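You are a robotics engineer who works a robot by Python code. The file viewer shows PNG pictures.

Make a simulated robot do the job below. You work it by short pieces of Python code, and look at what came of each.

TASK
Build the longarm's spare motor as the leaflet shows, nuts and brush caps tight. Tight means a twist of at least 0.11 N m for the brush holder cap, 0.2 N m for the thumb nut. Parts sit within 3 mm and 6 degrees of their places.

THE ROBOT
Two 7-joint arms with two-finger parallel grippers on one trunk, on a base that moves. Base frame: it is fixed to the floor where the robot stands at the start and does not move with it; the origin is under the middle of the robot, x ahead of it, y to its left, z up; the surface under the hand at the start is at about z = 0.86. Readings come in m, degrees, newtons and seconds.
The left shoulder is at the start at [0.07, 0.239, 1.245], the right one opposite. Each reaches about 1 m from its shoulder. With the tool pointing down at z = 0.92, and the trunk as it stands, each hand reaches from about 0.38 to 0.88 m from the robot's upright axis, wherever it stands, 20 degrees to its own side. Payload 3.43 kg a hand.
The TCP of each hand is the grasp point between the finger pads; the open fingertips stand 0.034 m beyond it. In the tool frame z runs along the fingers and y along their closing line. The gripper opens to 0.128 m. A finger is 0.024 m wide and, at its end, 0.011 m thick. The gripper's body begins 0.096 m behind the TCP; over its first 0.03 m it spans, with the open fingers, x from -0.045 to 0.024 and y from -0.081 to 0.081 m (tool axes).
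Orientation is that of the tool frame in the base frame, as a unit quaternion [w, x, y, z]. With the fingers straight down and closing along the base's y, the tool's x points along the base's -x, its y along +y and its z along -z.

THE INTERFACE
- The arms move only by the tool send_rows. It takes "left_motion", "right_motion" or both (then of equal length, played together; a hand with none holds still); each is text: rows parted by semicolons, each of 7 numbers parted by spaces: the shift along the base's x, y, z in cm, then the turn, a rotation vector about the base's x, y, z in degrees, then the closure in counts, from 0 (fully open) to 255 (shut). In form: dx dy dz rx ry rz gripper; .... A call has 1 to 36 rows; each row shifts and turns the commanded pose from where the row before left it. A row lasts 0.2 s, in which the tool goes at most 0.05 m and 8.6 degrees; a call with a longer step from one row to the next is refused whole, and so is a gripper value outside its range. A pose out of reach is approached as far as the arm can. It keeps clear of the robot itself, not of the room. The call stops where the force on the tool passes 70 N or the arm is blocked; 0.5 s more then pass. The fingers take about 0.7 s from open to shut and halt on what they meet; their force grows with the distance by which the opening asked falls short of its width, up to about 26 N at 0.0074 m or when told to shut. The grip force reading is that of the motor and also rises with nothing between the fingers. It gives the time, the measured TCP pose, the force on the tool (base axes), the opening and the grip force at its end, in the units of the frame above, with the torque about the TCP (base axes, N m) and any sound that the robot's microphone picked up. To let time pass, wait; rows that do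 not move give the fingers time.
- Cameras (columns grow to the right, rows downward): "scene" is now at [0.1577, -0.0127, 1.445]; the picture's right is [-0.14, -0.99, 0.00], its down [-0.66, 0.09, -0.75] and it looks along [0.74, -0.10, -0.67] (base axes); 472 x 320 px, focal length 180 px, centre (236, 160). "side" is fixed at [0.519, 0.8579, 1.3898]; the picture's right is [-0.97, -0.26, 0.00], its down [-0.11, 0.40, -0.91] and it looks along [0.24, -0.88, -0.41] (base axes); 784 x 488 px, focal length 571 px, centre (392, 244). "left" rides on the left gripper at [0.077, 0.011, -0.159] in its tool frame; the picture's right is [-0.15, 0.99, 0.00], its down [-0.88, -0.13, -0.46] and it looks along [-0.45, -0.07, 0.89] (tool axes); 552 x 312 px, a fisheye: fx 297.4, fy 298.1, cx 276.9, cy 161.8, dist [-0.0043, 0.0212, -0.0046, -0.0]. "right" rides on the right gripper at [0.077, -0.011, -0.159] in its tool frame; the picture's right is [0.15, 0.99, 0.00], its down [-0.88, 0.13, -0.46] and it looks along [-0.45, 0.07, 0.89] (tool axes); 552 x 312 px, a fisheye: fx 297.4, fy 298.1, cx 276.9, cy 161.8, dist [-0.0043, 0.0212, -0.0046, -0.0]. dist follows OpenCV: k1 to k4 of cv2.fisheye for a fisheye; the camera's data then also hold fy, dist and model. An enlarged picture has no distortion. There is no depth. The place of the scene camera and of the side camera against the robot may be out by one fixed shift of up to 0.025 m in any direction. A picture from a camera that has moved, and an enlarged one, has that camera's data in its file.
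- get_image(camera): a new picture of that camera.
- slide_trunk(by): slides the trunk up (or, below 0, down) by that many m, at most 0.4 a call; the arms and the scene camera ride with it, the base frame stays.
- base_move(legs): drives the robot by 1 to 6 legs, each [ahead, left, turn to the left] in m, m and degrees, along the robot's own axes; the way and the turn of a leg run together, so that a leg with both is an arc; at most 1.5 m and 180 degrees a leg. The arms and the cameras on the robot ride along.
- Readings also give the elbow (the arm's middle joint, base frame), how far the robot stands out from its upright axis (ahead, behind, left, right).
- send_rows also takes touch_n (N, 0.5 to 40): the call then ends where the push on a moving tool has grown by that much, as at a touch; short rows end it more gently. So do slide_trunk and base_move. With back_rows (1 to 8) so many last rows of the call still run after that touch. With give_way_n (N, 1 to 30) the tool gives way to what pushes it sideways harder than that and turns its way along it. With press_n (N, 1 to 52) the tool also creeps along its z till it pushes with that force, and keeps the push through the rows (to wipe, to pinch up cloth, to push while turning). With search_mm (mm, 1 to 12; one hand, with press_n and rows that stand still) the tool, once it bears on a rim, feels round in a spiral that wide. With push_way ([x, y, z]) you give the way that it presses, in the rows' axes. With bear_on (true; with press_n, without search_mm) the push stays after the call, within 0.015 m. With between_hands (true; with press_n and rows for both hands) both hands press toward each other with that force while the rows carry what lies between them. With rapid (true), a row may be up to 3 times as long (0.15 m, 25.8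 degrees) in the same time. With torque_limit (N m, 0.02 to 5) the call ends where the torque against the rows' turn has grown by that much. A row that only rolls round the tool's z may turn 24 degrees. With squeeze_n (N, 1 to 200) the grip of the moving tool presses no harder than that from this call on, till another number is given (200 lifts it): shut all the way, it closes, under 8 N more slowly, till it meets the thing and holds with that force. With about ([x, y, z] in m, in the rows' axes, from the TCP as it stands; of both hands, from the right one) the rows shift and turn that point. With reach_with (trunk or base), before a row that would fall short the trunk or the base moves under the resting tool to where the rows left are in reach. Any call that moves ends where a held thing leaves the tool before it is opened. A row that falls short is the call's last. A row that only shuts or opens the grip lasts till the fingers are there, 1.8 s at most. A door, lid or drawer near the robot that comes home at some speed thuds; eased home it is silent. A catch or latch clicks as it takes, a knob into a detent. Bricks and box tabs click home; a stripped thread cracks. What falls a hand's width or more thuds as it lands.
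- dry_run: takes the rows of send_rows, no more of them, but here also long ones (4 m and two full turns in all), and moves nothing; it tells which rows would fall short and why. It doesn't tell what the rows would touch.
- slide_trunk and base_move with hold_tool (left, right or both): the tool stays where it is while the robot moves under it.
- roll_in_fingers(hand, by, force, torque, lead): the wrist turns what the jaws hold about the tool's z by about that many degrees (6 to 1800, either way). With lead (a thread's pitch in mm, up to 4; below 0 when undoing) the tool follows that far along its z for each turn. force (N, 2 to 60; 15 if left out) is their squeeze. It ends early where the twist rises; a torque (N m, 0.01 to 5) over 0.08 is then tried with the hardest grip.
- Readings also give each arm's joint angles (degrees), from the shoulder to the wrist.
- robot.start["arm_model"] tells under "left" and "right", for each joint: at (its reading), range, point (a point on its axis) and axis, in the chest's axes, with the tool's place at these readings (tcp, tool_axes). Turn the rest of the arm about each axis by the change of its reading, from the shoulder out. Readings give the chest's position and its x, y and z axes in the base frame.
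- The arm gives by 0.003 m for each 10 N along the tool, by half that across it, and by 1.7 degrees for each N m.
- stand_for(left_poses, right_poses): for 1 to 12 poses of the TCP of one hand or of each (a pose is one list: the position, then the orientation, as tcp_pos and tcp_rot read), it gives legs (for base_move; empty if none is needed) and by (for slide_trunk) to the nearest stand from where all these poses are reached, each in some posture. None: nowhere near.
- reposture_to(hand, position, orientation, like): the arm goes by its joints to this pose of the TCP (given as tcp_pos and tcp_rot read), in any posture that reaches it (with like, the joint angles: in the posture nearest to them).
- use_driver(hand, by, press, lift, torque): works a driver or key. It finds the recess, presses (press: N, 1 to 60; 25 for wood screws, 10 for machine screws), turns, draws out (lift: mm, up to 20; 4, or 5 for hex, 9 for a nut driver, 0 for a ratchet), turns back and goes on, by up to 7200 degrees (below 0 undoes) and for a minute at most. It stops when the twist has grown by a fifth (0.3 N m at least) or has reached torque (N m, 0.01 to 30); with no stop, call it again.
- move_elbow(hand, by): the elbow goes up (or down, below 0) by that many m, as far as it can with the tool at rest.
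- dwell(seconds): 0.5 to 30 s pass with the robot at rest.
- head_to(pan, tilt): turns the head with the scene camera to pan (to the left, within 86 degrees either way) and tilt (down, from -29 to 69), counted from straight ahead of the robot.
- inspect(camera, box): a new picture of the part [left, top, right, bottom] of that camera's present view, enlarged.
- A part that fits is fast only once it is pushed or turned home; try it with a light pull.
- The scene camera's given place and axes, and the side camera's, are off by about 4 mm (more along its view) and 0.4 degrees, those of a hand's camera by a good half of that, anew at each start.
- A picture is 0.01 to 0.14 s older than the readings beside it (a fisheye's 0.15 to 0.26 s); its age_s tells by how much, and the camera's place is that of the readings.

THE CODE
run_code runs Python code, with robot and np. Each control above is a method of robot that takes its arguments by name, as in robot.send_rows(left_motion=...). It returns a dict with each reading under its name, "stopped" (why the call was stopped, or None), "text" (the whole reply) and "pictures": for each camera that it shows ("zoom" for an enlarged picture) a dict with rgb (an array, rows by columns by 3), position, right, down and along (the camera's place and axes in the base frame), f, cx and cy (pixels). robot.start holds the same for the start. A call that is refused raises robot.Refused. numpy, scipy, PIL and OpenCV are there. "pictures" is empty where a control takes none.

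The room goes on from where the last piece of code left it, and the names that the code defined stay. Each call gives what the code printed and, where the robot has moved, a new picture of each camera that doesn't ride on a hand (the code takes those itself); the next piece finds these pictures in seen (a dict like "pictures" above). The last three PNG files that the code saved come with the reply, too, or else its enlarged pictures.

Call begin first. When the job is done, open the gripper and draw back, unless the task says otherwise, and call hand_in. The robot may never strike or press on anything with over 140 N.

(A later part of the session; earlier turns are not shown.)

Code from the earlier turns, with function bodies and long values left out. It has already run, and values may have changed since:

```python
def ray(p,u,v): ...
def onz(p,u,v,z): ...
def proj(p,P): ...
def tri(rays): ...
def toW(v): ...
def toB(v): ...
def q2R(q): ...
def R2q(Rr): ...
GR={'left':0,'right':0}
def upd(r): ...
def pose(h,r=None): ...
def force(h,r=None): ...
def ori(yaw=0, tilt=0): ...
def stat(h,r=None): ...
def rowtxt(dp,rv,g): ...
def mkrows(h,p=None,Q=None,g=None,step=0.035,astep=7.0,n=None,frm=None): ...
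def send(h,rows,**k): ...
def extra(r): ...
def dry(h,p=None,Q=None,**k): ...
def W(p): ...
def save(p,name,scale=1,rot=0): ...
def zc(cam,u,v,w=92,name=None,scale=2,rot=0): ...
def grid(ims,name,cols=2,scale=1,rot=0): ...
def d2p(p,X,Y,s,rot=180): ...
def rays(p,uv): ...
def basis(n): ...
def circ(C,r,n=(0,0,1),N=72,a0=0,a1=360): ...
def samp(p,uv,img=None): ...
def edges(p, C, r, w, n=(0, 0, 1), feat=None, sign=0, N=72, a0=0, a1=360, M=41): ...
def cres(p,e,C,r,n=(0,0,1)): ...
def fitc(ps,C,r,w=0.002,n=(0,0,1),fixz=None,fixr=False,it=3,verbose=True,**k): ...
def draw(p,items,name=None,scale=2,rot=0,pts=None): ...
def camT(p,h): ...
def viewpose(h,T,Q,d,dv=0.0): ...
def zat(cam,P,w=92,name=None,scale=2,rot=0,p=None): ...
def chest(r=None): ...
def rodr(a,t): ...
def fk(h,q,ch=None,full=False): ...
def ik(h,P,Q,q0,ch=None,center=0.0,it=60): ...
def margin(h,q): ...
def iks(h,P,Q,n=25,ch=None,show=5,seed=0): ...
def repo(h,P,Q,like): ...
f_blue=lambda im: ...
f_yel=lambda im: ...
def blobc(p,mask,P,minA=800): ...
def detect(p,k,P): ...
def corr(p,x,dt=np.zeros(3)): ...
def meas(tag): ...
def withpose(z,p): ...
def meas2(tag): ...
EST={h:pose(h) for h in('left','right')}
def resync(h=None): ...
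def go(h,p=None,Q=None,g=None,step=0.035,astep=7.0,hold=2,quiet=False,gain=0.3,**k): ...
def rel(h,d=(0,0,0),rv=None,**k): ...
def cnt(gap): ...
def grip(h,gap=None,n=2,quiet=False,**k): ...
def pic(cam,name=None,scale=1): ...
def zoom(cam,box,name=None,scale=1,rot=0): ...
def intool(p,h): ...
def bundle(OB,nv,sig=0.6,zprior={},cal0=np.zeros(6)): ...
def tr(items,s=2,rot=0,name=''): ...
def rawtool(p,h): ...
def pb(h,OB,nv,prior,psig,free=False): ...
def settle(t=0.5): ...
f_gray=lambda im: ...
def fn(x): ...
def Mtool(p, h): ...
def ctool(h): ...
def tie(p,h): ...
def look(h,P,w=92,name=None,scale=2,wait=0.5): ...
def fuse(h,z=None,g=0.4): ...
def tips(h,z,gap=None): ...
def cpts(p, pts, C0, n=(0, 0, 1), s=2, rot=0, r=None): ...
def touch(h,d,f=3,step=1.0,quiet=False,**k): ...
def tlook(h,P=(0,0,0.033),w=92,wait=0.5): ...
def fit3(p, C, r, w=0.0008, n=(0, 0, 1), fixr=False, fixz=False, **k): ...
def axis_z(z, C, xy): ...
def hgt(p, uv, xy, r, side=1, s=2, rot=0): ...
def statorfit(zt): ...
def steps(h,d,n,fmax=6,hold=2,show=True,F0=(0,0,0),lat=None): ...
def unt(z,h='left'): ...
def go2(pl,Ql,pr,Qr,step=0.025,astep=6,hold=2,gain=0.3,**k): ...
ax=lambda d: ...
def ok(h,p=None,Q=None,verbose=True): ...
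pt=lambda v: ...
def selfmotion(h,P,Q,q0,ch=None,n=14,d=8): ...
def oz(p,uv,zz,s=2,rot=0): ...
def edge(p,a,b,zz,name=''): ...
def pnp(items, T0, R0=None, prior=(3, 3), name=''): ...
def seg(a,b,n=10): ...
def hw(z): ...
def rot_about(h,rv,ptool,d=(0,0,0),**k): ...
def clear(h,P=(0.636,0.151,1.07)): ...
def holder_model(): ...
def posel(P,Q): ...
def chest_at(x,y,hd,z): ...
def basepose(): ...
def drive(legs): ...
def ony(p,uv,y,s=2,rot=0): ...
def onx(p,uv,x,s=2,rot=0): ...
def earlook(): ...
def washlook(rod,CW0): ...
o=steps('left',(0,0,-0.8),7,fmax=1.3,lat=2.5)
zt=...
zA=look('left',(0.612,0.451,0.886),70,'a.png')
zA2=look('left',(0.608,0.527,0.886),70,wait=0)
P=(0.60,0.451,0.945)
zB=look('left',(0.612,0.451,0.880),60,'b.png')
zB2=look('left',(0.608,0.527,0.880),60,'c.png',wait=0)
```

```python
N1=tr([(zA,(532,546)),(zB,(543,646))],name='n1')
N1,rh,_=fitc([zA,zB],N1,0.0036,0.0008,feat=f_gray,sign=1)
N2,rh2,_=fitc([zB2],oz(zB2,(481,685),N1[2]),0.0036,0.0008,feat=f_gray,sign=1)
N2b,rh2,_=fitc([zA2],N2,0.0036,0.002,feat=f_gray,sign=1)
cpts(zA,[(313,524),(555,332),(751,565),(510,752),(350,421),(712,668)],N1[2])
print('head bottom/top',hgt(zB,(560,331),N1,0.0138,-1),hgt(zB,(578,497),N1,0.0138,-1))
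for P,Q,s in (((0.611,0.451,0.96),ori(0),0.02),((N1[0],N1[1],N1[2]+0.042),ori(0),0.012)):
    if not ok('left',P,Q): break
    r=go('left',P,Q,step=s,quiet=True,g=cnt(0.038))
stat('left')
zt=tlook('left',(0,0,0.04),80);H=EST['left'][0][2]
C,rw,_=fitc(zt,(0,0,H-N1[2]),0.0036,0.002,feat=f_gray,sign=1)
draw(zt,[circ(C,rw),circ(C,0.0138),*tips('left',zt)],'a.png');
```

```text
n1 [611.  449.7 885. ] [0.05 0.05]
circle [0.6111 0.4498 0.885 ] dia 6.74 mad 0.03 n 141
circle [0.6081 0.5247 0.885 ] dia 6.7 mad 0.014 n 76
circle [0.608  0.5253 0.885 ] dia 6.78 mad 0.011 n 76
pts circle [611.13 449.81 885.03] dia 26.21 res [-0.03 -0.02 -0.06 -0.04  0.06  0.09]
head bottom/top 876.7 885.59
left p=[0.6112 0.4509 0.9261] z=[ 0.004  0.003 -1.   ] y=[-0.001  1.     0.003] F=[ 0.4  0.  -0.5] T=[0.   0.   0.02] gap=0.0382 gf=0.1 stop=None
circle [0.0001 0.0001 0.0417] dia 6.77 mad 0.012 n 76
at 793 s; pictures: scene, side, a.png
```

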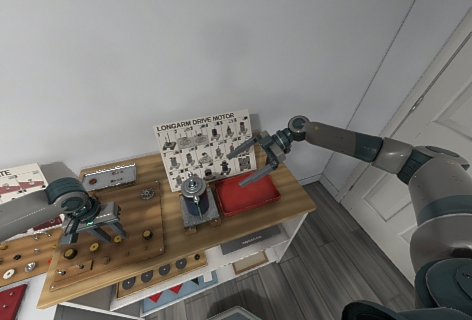

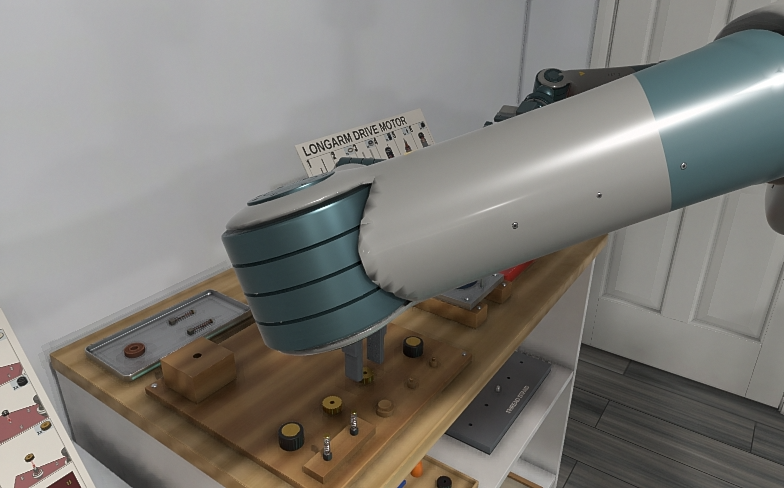

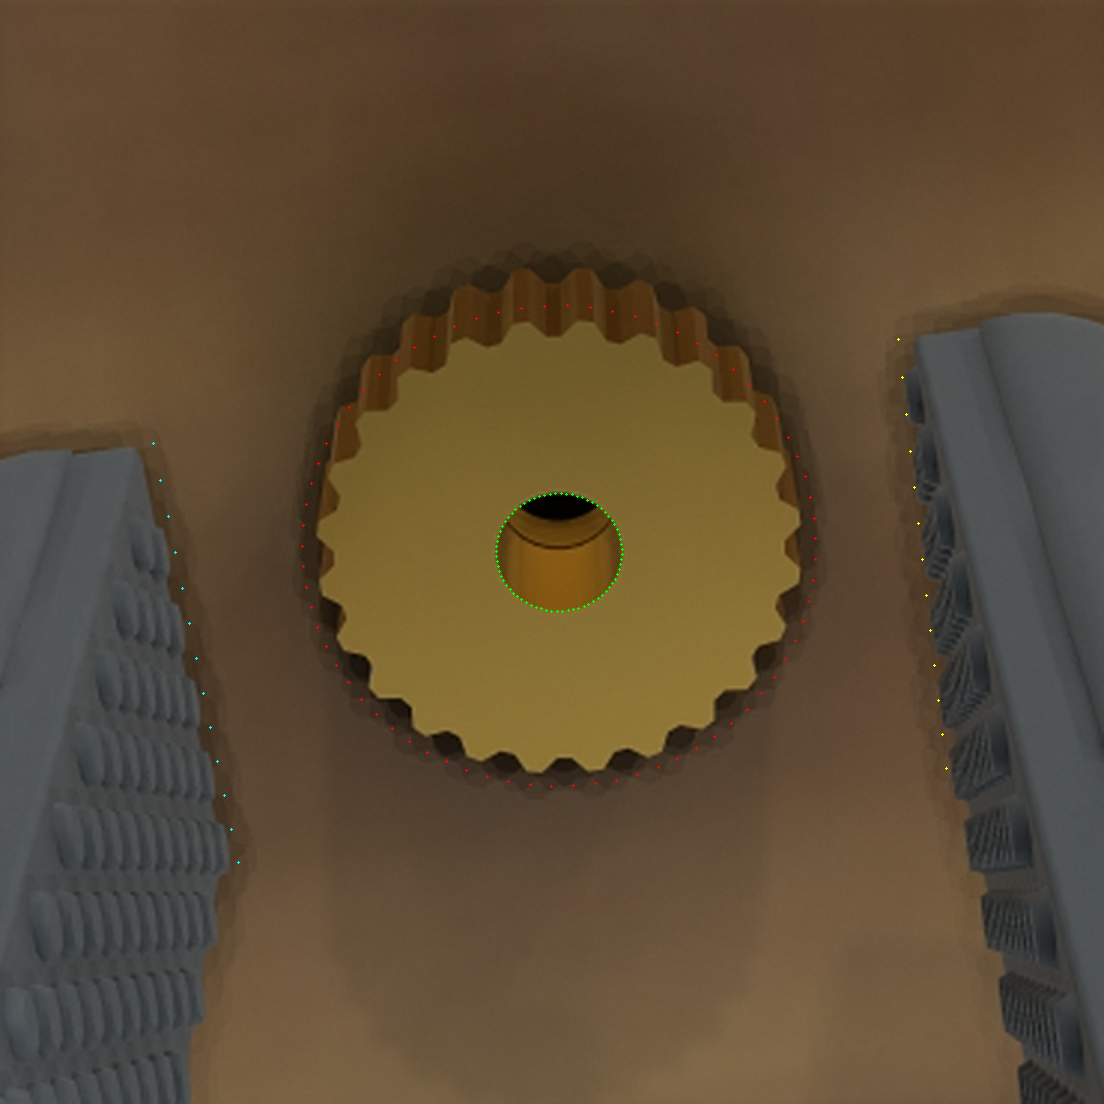

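```python
p=EST['left'][0];go('left',(p[0],p[1],0.9112),ori(0),step=0.004,quiet=True)
zt=tlook('left',(0,0,0.028),80);stat('left')
C,rw,_=fitc(zt,(0,0,0.0262),0.00338,0.002,feat=f_gray,sign=1)
if abs(C[0])>0.0003: rel('left',(-C[0]*1e3,C[1]*1e3,0),quiet=True,gain=0)
grip('left',None,n=7,squeeze_n=15)
rel('left',(0,0,14),step=0.003)
zt=tlook('left',(0,0,0.028),80);CN1,rw,_=fitc(zt,(0,0,0.0262),0.00338,0.002,feat=f_gray,sign=1)
draw(zt,[circ(CN1,rw),circ(CN1,0.0131),*tips('left',zt)],'c.png');
for P,s in (((0.62,0.44,1.0),0.02),((0.69,0.33,1.13),0.03),((0.6932,0.1513,1.13),0.03),((0.6932,0.1513,1.0945),0.01)):
    if not ok('left',P,ori(0)): break
    r=go('left',P,ori(0),step=s,quiet=True)
stat('left')
def nutlook(rod,C0):
    zt=tlook('left',(0,0,0.04),80);C,rw,_=fitc(zt,C0,0.00338,0.001,feat=f_gray,sign=1);H=EST['left'][0][2]
    draw(zt,[circ(C,rw,N=24),circ((C[0],C[1],H-1.0348),0.009,N=48),circ((C[0],C[1],H-1.0527),0.002,N=12)],'a.png')
    zr=look('right',(rod[0],rod[1],1.05),46,wait=0);save(zr,'b.png',2,180);return zt,zr,C
zt,zr,CN1=nutlook((0.693,0.151),CN1)
```

```text
left p=[0.6103 0.4501 0.9112] z=[ 0.006  0.003 -1.   ] y=[-0.001  1.     0.003] F=[ 0.3 -0.2  0.3] T=[ 0.02 -0.    0.02] gap=0.0382 gf=0.0 stop=None
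circle [-0.0008 -0.0003  0.0262] dia 6.78 mad 0.011 n 76
  >> left joints allow a turn about the tool's z of: [240.0, -130.0]
left p=[0.612  0.4491 0.9115] z=[ 0.  0. -1.] y=[0.001 1.    0.   ] F=[-0.  -0.1 -0. ] T=[ 0.    0.02 -0.01] gap=0.0252 gf=15.4 stop=None
  >> left joints allow a turn about the tool's z of: [240.0, -110.0]
left p=[0.6112 0.4487 0.9266] z=[-0.002 -0.    -1.   ] y=[ 0.001  1.    -0.   ] F=[-0.2  0.  -0.4] T=[0.   0.   0.03] gap=0.0252 gf=15.6 stop=None
     err [-0.5 -1.1  1.3] [-0.07  0.21 -0.06]
circle [ 0.0004 -0.0001  0.0262] dia 6.77 mad 0.009 n 74
left p=[0.6943 0.1497 1.0935] z=[ 0.  0. -1.] y=[0.001 1.    0.   ] F=[ 0.5 -0.4 -0.2] T=[ 0.01  0.01 -0.02] gap=0.0252 gf=15.6 stop=None
circle [ 0.0004 -0.0001  0.0262] dia 6.76 mad 0.012 n 67
at 806 s; pictures: scene, side, c.png, a.png, b.png
```

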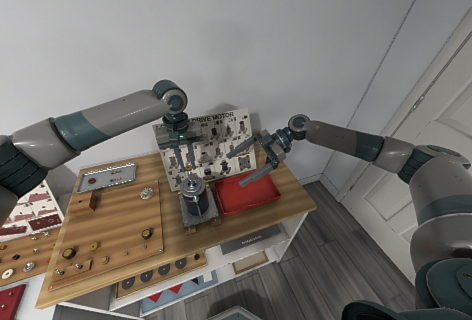

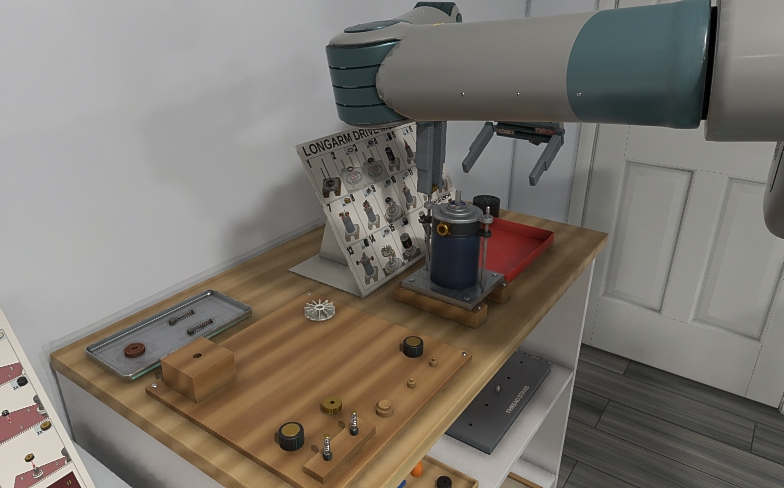

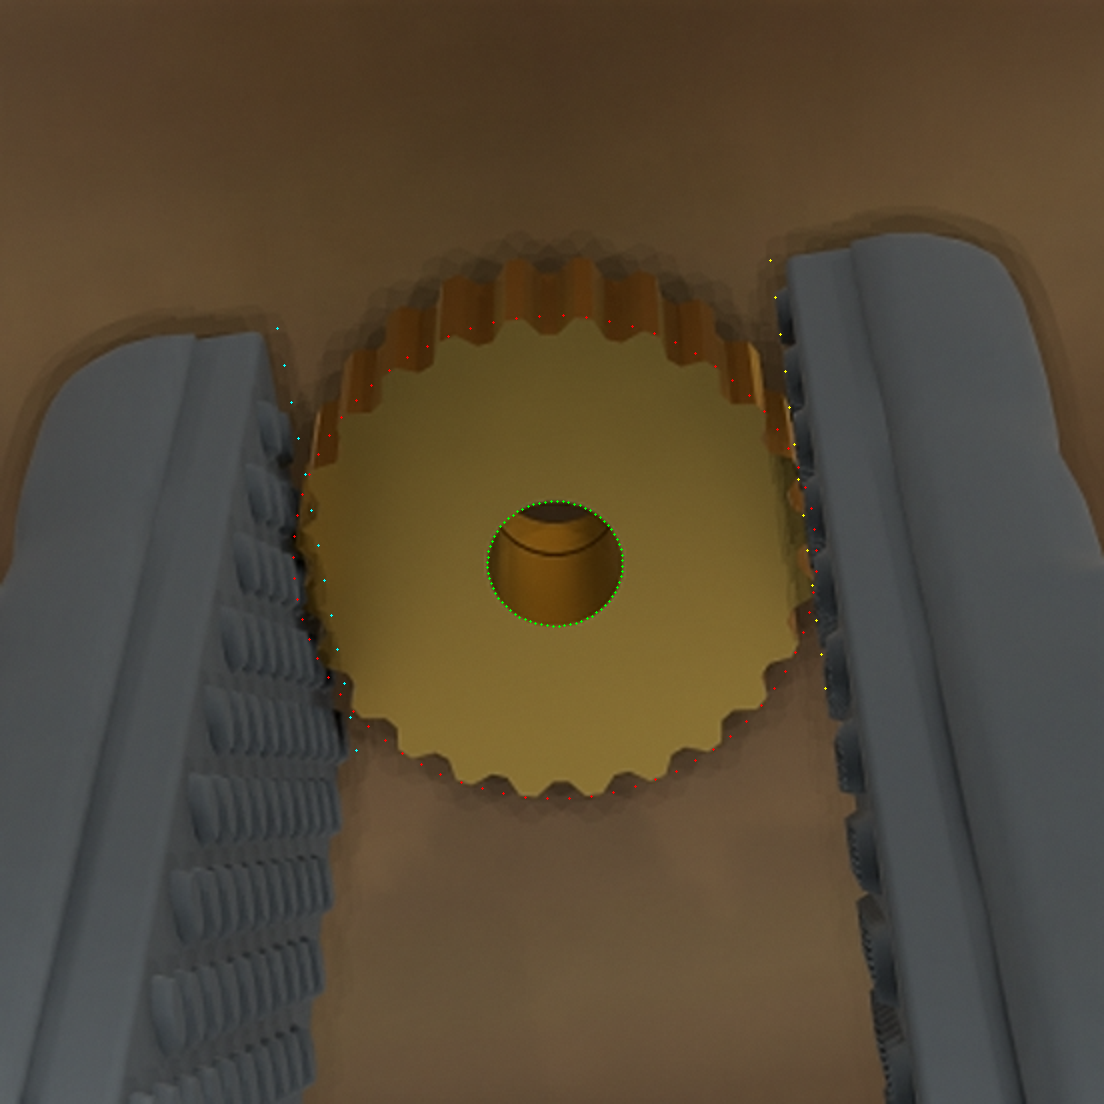

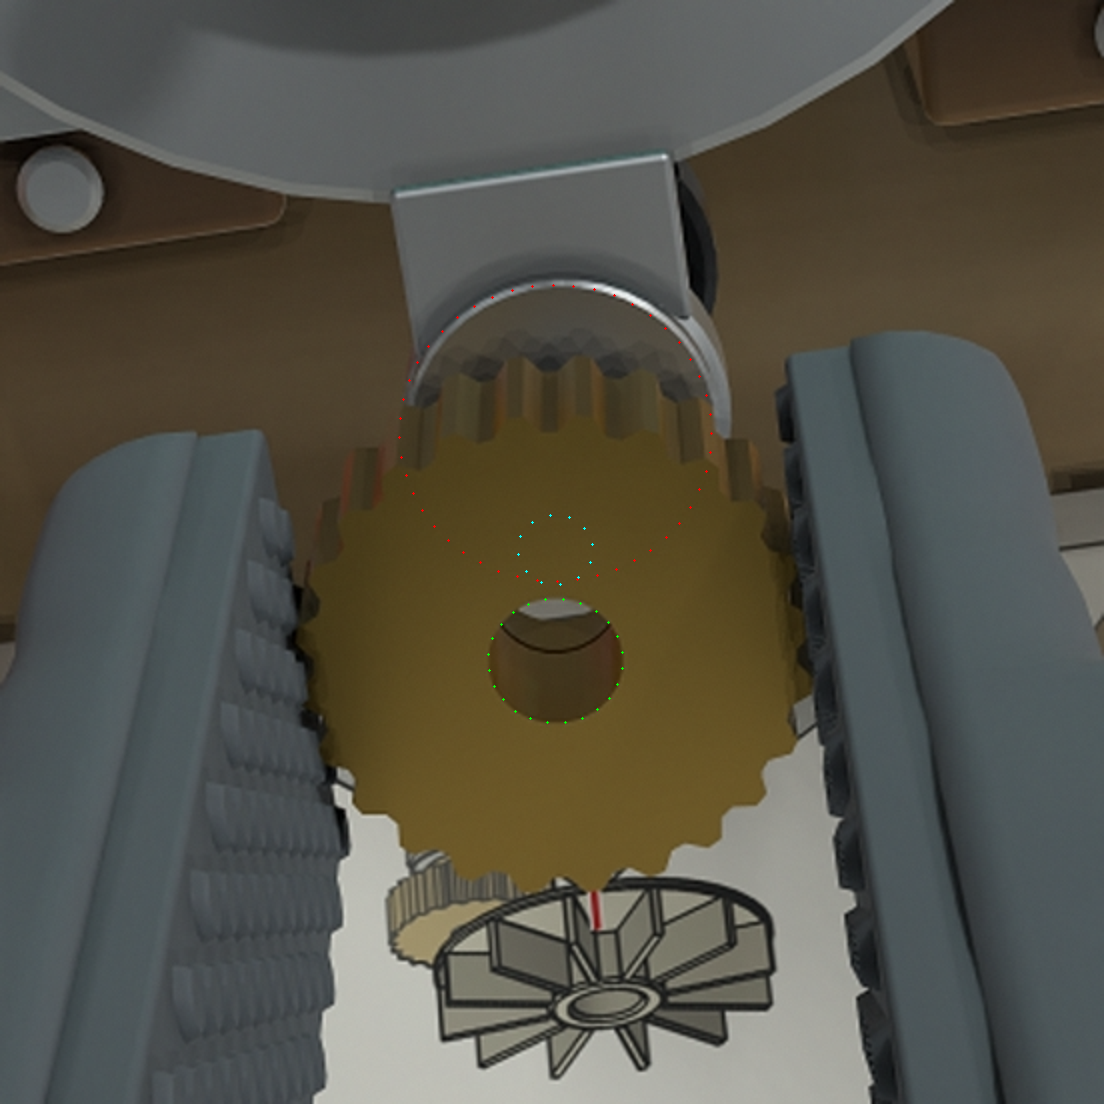

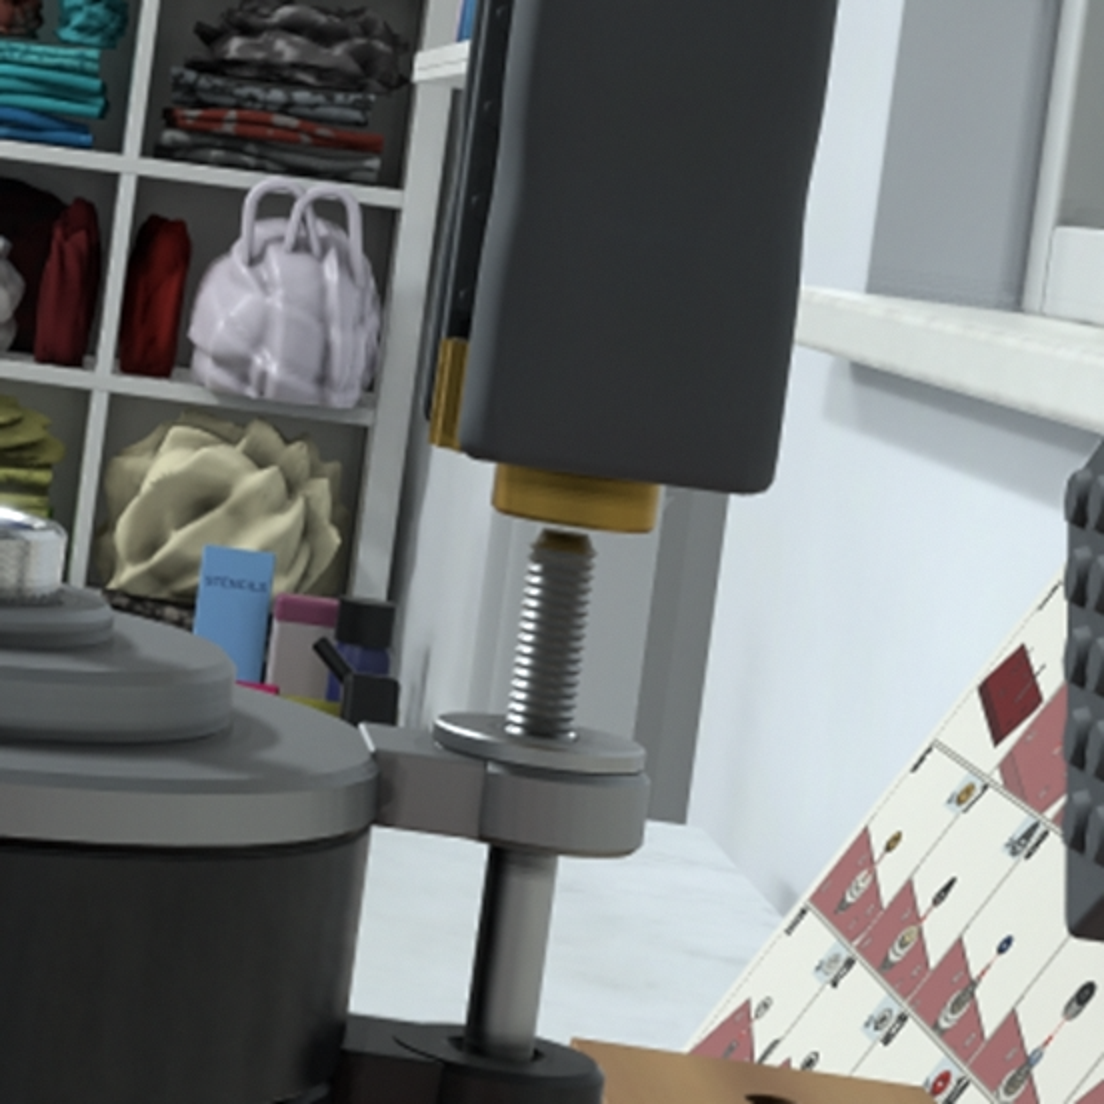

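```python
rel('left',(-0.5,0.6,0),quiet=True,gain=0)
o=steps('left',(0,0,-0.9),14,fmax=2.5,F0=(0,0,-0.4),lat=2.5)
zt,zr,C=nutlook((0.693,0.151),CN1)
```

```text
0 cmd [ 693.   151.4 1093.3] meas [ 693.8  151.1 1092.6] F [-0.2  0.5 -0.7] T [ 0.01  0.01 -0.04]  
1 cmd [ 693.   151.4 1092.4] meas [ 693.8  151.8 1092.5] F [ 0.3 -0.1 -0.2] T [-0.    0.01  0.  ]  
2 cmd [ 693.   151.4 1091.5] meas [ 692.4  150.7 1090.7] F [-0.1  0.1 -0.6] T [ 0.02 -0.02 -0.03]  
3 cmd [ 693.   151.4 1090.6] meas [ 692.3  150.7 1090.6] F [ 0.1  0.1 -1. ] T [ 0.01 -0.02  0.02]  
4 cmd [ 693.   151.4 1089.7] meas [ 693.7  150.4 1088.7] F [ 0.  -0.1 -0.4] T [-0.04 -0.01  0.02]  
5 cmd [ 693.   151.4 1088.8] meas [ 693.3  149.4 1086.8] F [ 0.2  0.4 -0.7] T [-0.02  0.02  0.01]  
6 cmd [ 693.   151.4 1087.9] meas [ 692.7  151.3 1087. ] F [ 0.9 -0.6 -0.4] T [-0.02 -0.03  0.06]  
7 cmd [ 693.   151.4 1087. ] meas [ 692.8  151.5 1087. ] F [ 1.4 -1.   0. ] T [-0.04 -0.    0.03]  
8 cmd [ 693.   151.4 1086.1] meas [ 692.8  151.7 1085.6] F [ 1.5 -1.6  0.5] T [-0.06 -0.06 -0.01]  
9 cmd [ 693.   151.4 1085.2] meas [ 692.4  152.1 1085. ] F [ 1.9 -0.8  0.2] T [-0.02 -0.06 -0.01]  
10 cmd [ 693.   151.4 1084.3] meas [ 692.5  152.  1085. ] F [ 1.4 -0.1 -0.1] T [ 0.03 -0.08 -0.04]  
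11 cmd [ 693.   151.4 1083.4] meas [ 693.1  149.6 1081.9] F [ 2.1 -0.2  0.7] T [-0.03 -0.06  0.01]  
12 cmd [ 693.   151.4 1082.5] meas [ 692.9  151.6 1082.5] F [ 1.5 -0.6  0.5] T [-0.03 -0.03 -0.01]  
13 cmd [ 693.   151.4 1081.6] meas [ 692.7  150.9 1081.5] F [ 1.2 -1.   0.1] T [-0.06 -0.04 -0.02]  
circle [ 0.0004 -0.0001  0.0262] dia 6.74 mad 0.019 n 76
at 818 s; pictures: scene, side, a.png, b.png
```

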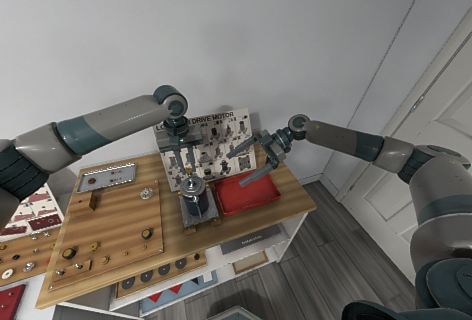

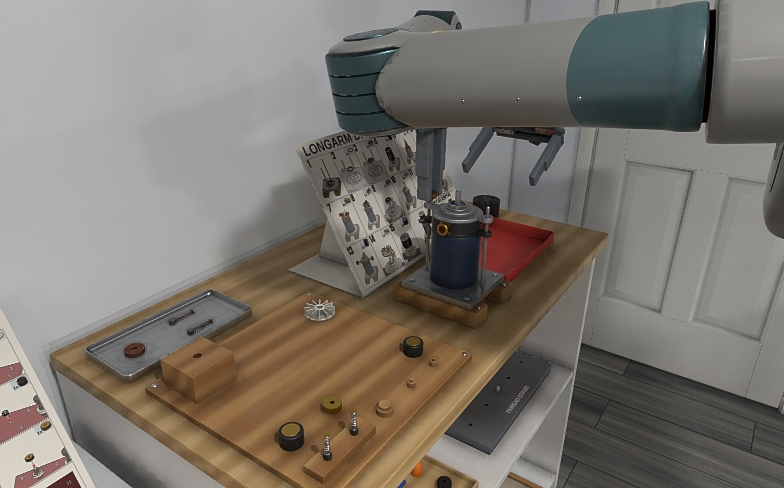

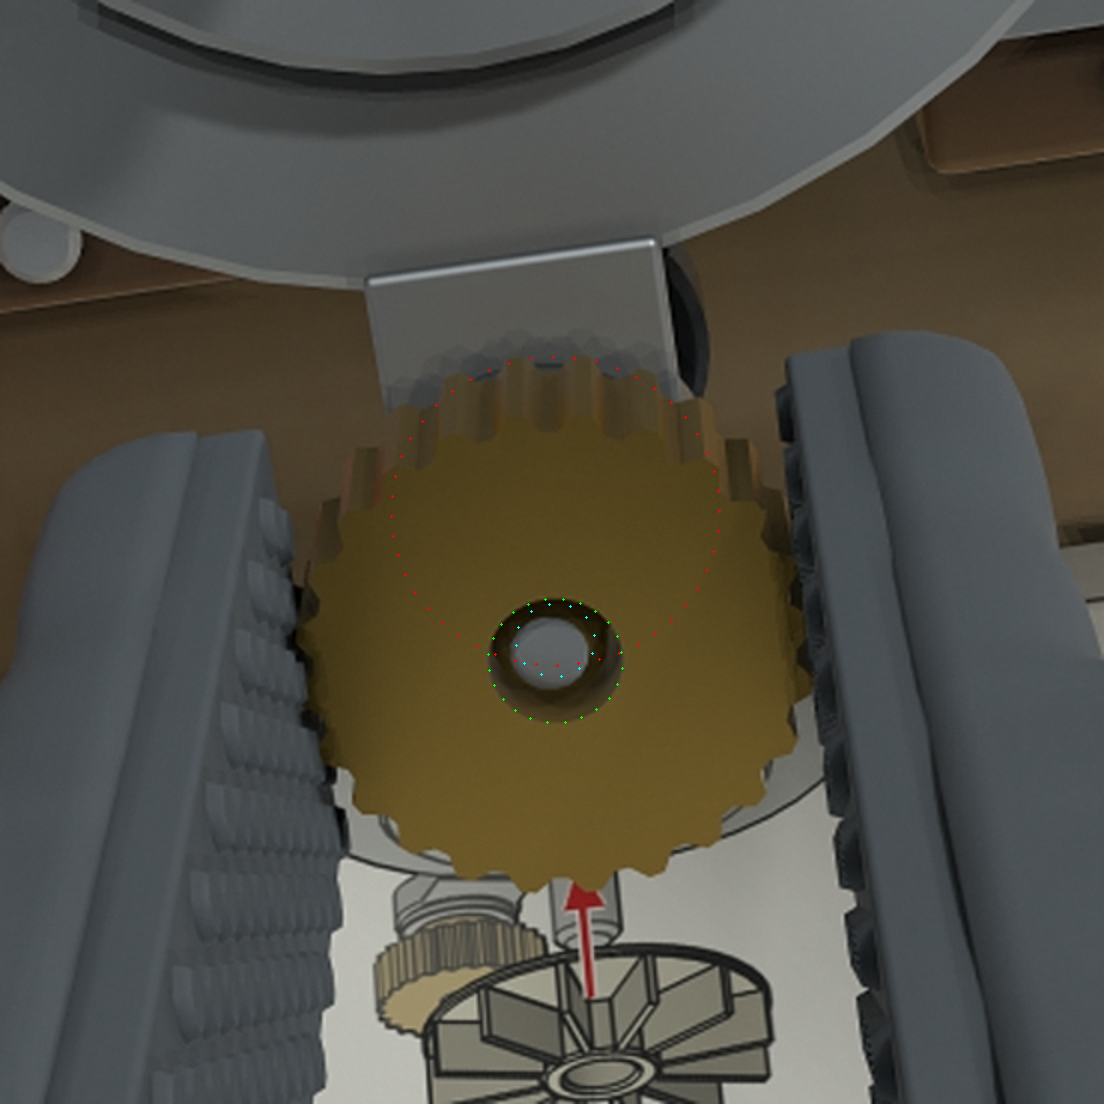

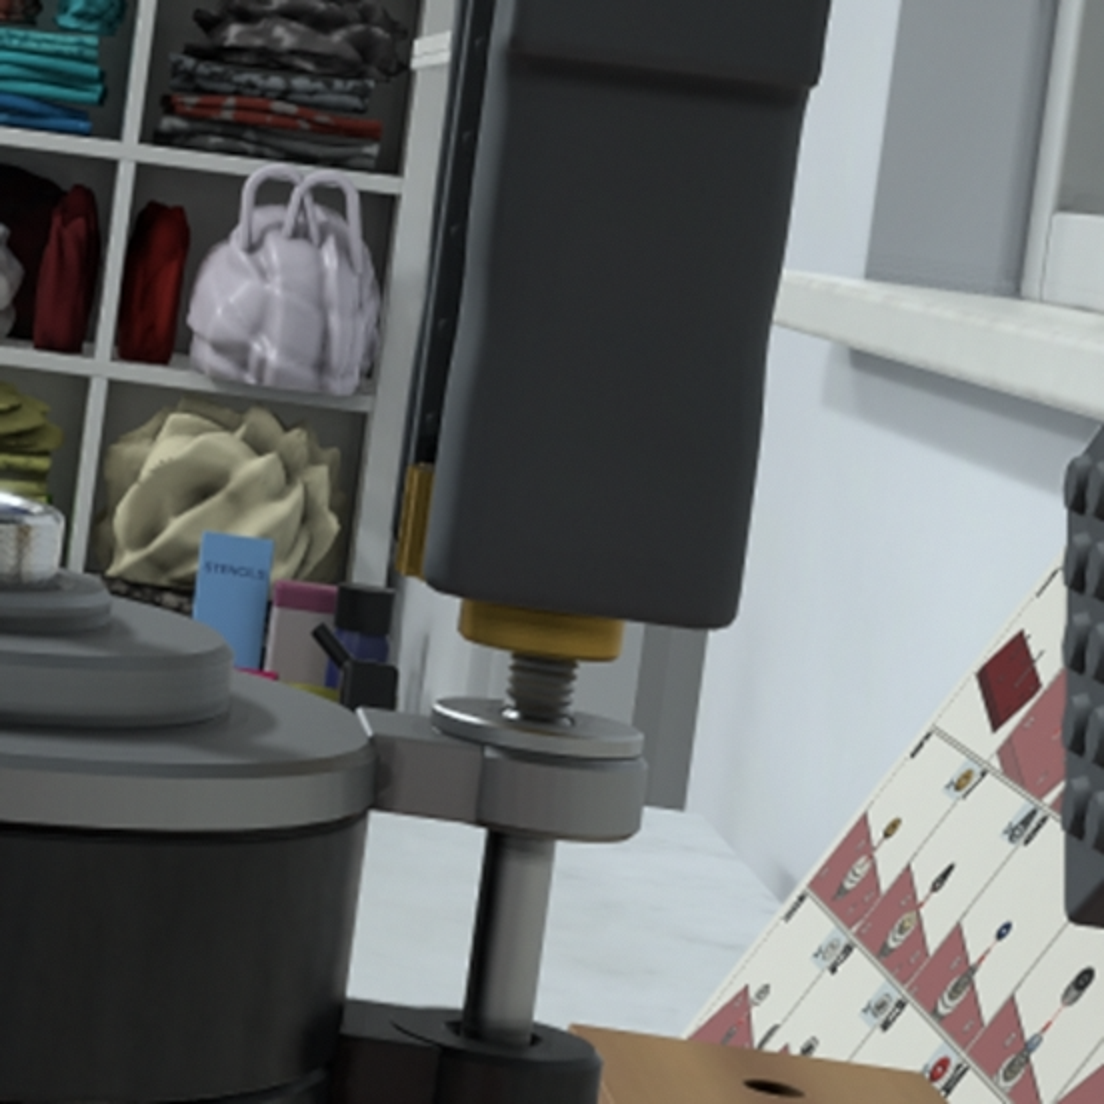

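```python
rel('left',(0.45,-0.25,0),quiet=True,gain=0)
o=steps('left',(0,0,-0.7),12,fmax=3,F0=(0,0,-0.4),lat=3)
zt,zr,C=nutlook((0.693,0.151),CN1)
```

```text
0 cmd [ 693.5  151.2 1080.9] meas [ 692.8  150.8 1081.1] F [-0.1  0.3 -0.7] T [-0.01 -0.   -0.02]  
1 cmd [ 693.5  151.2 1080.2] meas [ 692.8  150.8 1081. ] F [ 0.4  0.2 -0.4] T [ 0.01  0.01 -0.01]  
2 cmd [ 693.5  151.2 1079.5] meas [ 692.5  152.5 1078.2] F [-0.2 -0.3 -0.6] T [-0.    0.01 -0.03]  
3 cmd [ 693.5  151.2 1078.8] meas [ 692.5  152.5 1078.2] F [ 2.1 -0.9  2.8] T [-0.02 -0.03 -0.01]  
circle [ 0.0006 -0.      0.0262] dia 6.74 mad 0.011 n 76
at 822 s; pictures: scene, side, a.png, b.png
```

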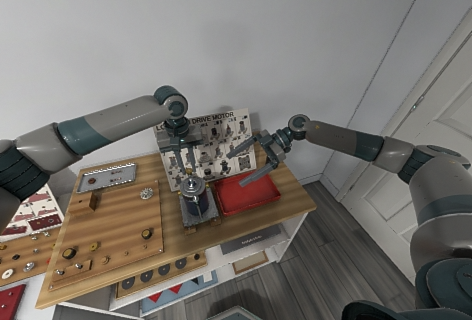

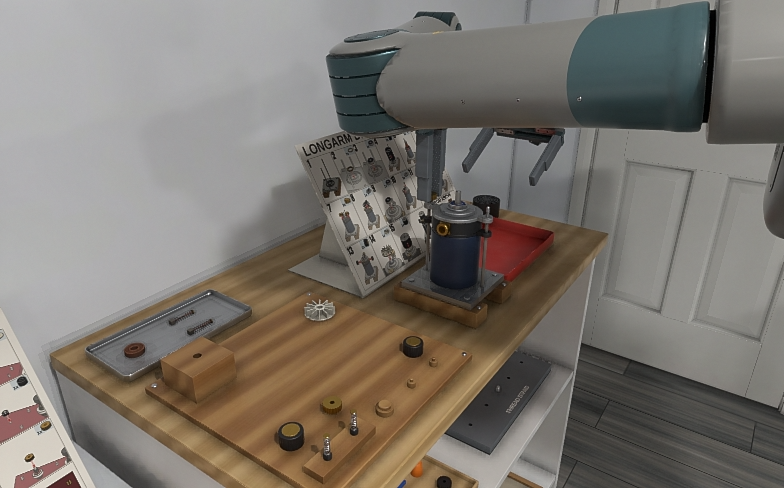

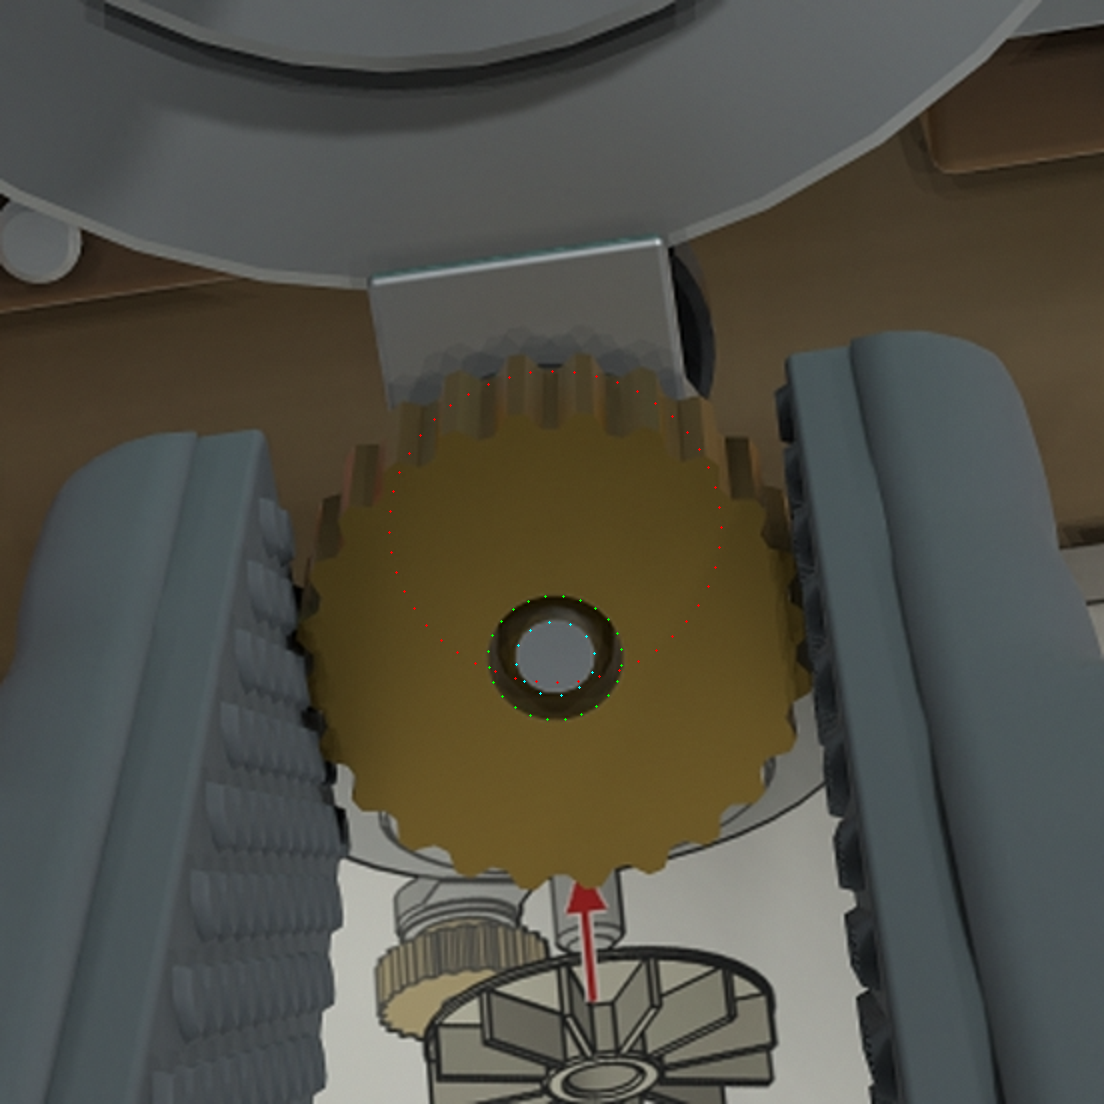

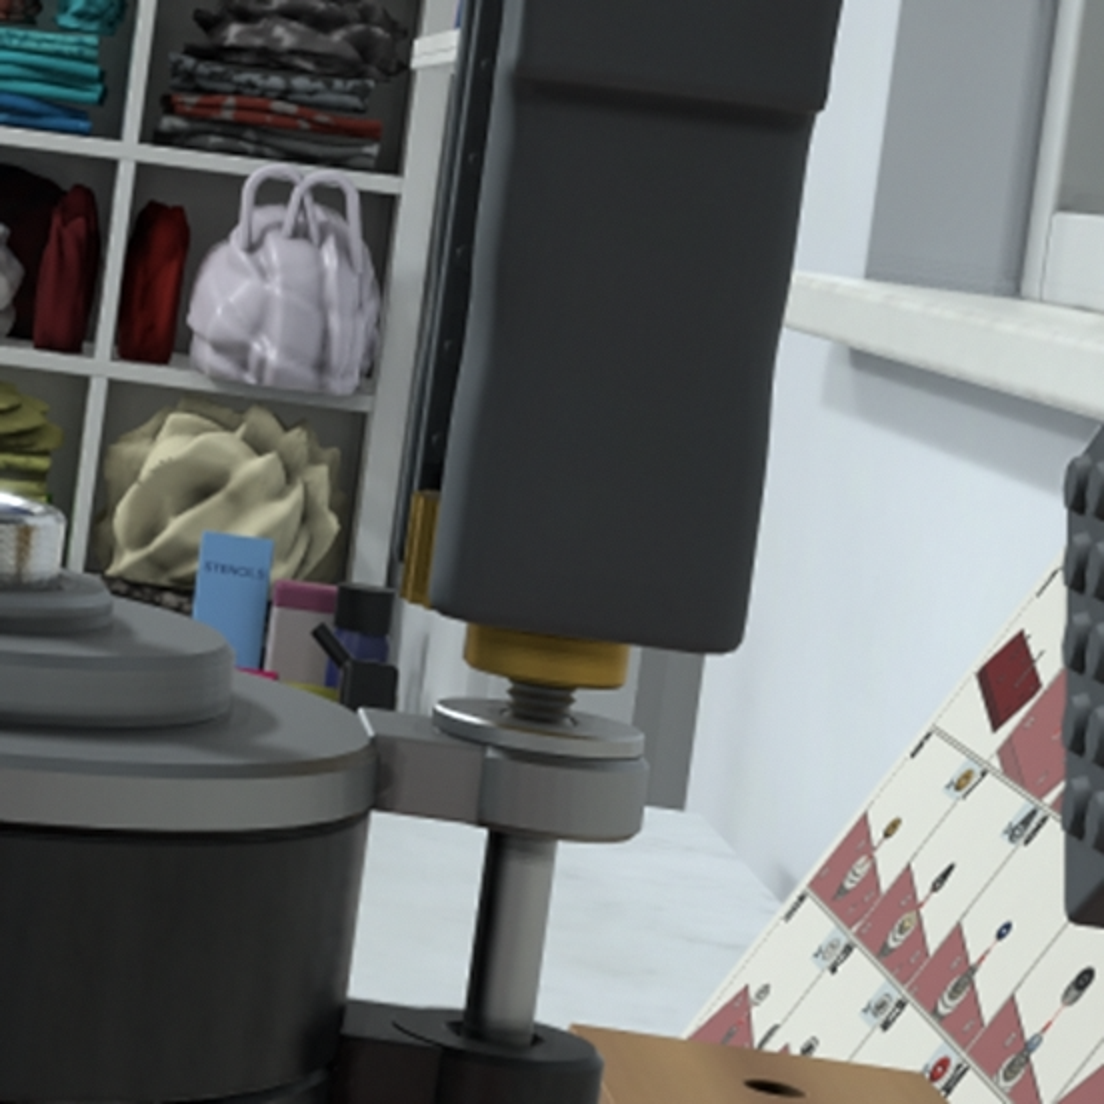

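```python
rel('left',(-0.15,-0.1,0.2),quiet=True,gain=0)
z0=zr
r=upd(robot.roll_in_fingers(hand='left',by=720,force=12,torque=0.28,lead=1.0));print(r['text'])
resync('left');stat('left')
zr=look('right',(0.693,0.151,1.05),46);save(zr,'b.png',2,180)
zt=tlook('left',(0,0,0.03),80,wait=0);save(zt,'a.png',2)
```

```text
time: 861.4
left_tcp_pos: [0.7032, -0.0963, 1.0766]
left_tcp_rot: [-0.003, 0.984, -0.176, -0.003]
left_force: [-0.2, 0.4, 0.4]
left_mean force: [-0.4, 0.02, 0.09]
left_torque: [-0.01, 0.01, -0.02]
left_finger_gap: 0.0394
left_grasp_force: 0.0
left_joint angles: [76.4, 8.2, -74.2, 84.3, 74.9, -102.2, -107.5]
left_elbow: [0.6855, 0.2399, 1.2527]
right_tcp_pos: [0.5854, -0.2448, 1.0763]
right_tcp_rot: [0.421, -0.492, 0.703, 0.296]
right_force: [-1.0, 0.8, -0.3]
right_mean force: [-0.33, 0.05, 0.12]
right_torque: [-0.04, -0.02, -0.03]
right_finger_gap: 0.1277
right_grasp_force: 0.1
right_joint angles: [54.4, 60.5, -64.7, 100.0, -49.3, 56.9, 105.4]
right_elbow: [0.1798, -0.5014, 1.2179]
trunk travel left (down, up): [-0.828, 0.112]
robot x, y, heading: [0.1324, 0.1562, -20.2]
stands out: [0.723, 0.299, 0.341, 0.682]
chest position: [0.1374, 0.1512, 1.3463]
chest axes: [[0.9385, -0.3451, -0.0043], [0.3452, 0.9385, 0.0017], [0.0035, -0.0031, 1.0]]
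head pan, tilt: [-19.9, 44.9]
fingers rolled: 720.0
strokes: 5
left p=[0.6937 0.15   1.0766] z=[-0.007  0.005 -1.   ] y=[-0.005 -1.    -0.005] F=[-0.4 -0.1  0.1] T=[-0.01  0.01 -0.02] gap=0.0394 gf=0.0 stop=None
at 862 s; pictures: scene, side, b.png, a.png
```

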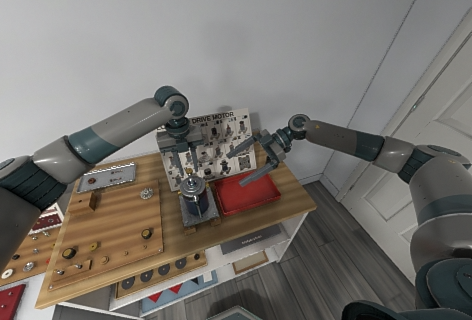

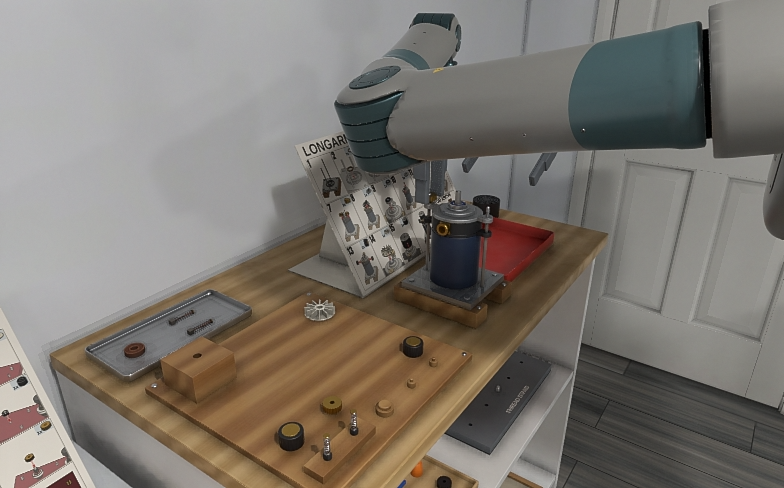

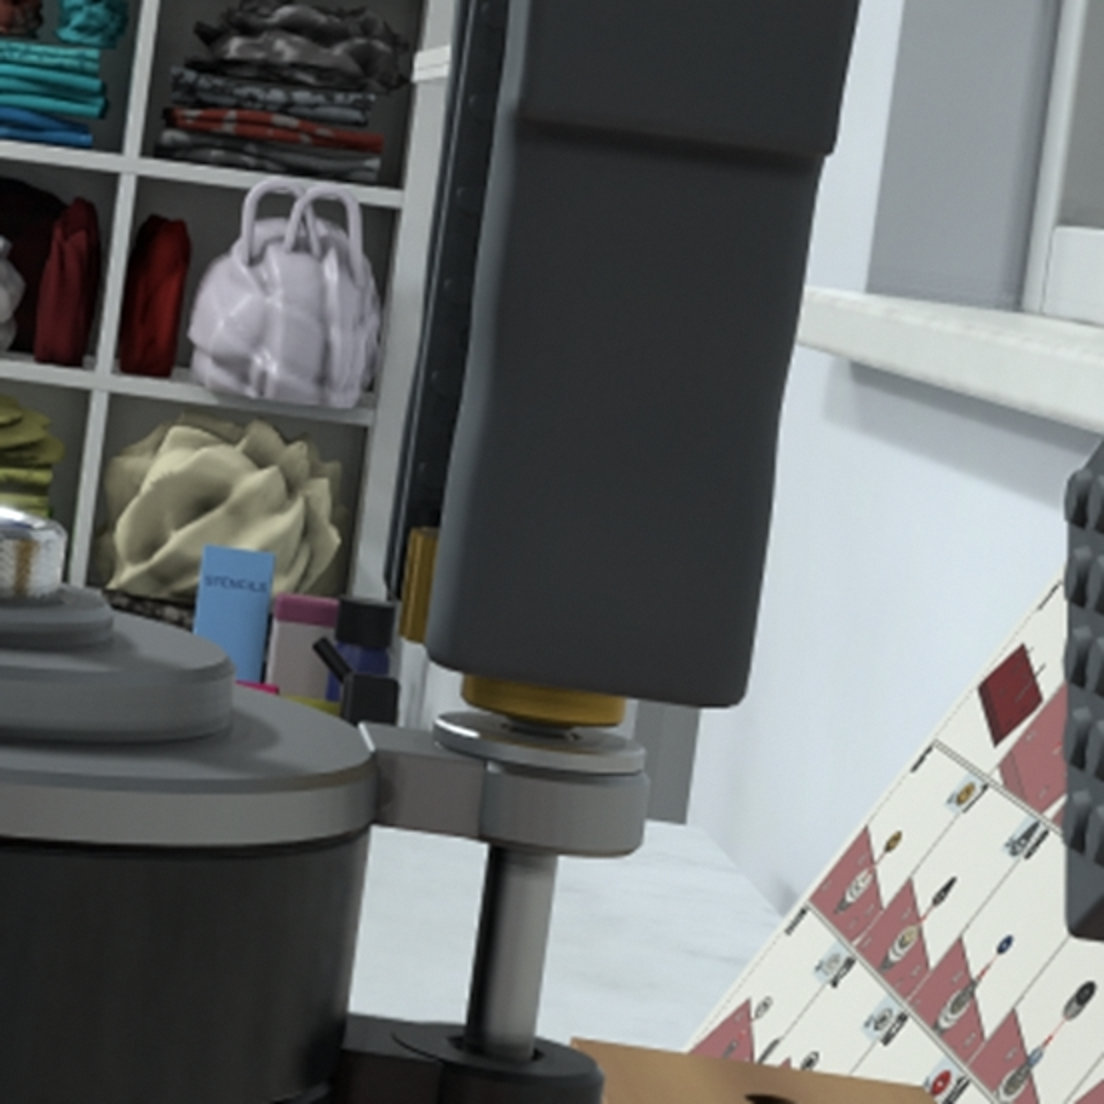

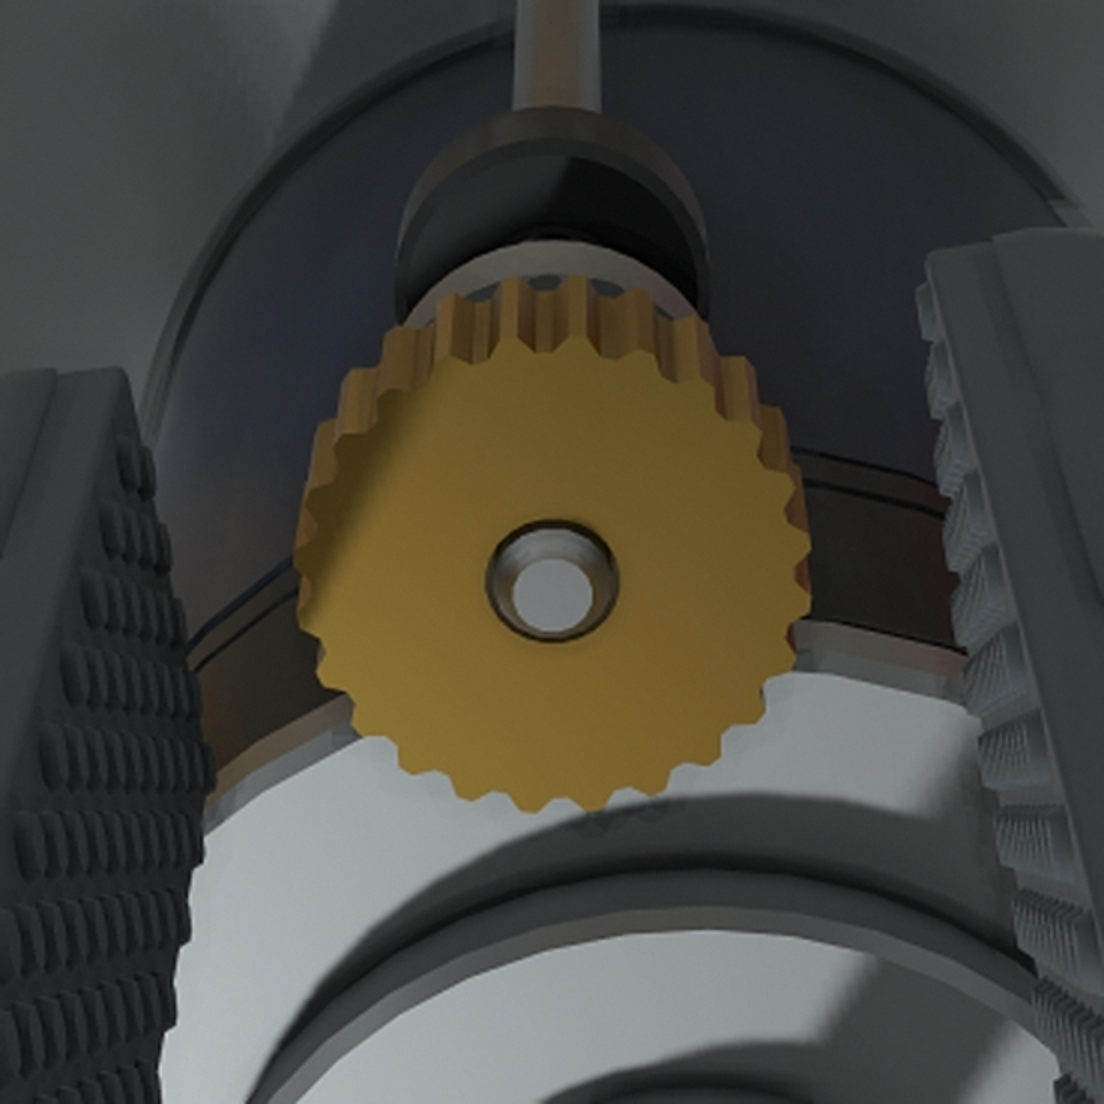

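```python
def roll(h,by,force=12,torque=0.28,lead=1.0):
    kw=dict(hand=h,by=by,force=force,torque=torque)
    if lead: kw['lead']=lead
    r=upd(robot.roll_in_fingers(**kw));resync(h);GR[h]=cnt(r[h+'_finger_gap'])
    skip=('time','left_','right_','trunk','robot x','stands','chest','head')
    print([l for l in r['text'].split('\n') if not l.startswith(skip)],r['stopped'],r[h+'_joint angles']);stat(h);return r
r=roll('left',1100)
zr=look('right',(0.693,0.151,1.05),46);save(zr,'b.png',2,180)
zt=tlook('left',(0,0,0.03),80,wait=0);save(zt,'a.png',2)
```

```text
['fingers rolled: 1100.0', 'strokes: 8'] None [74.5, 7.4, -72.2, 83.9, 72.3, -104.2, -128.1]
left p=[0.6946 0.151  1.0729] z=[-0.006  0.014 -1.   ] y=[-0.344 -0.939 -0.011] F=[-0.2  0.1  0.1] T=[-0.03 -0.   -0.04] gap=0.0394 gf=0.1 stop=None
at 938 s; pictures: scene, side, b.png, a.png
```

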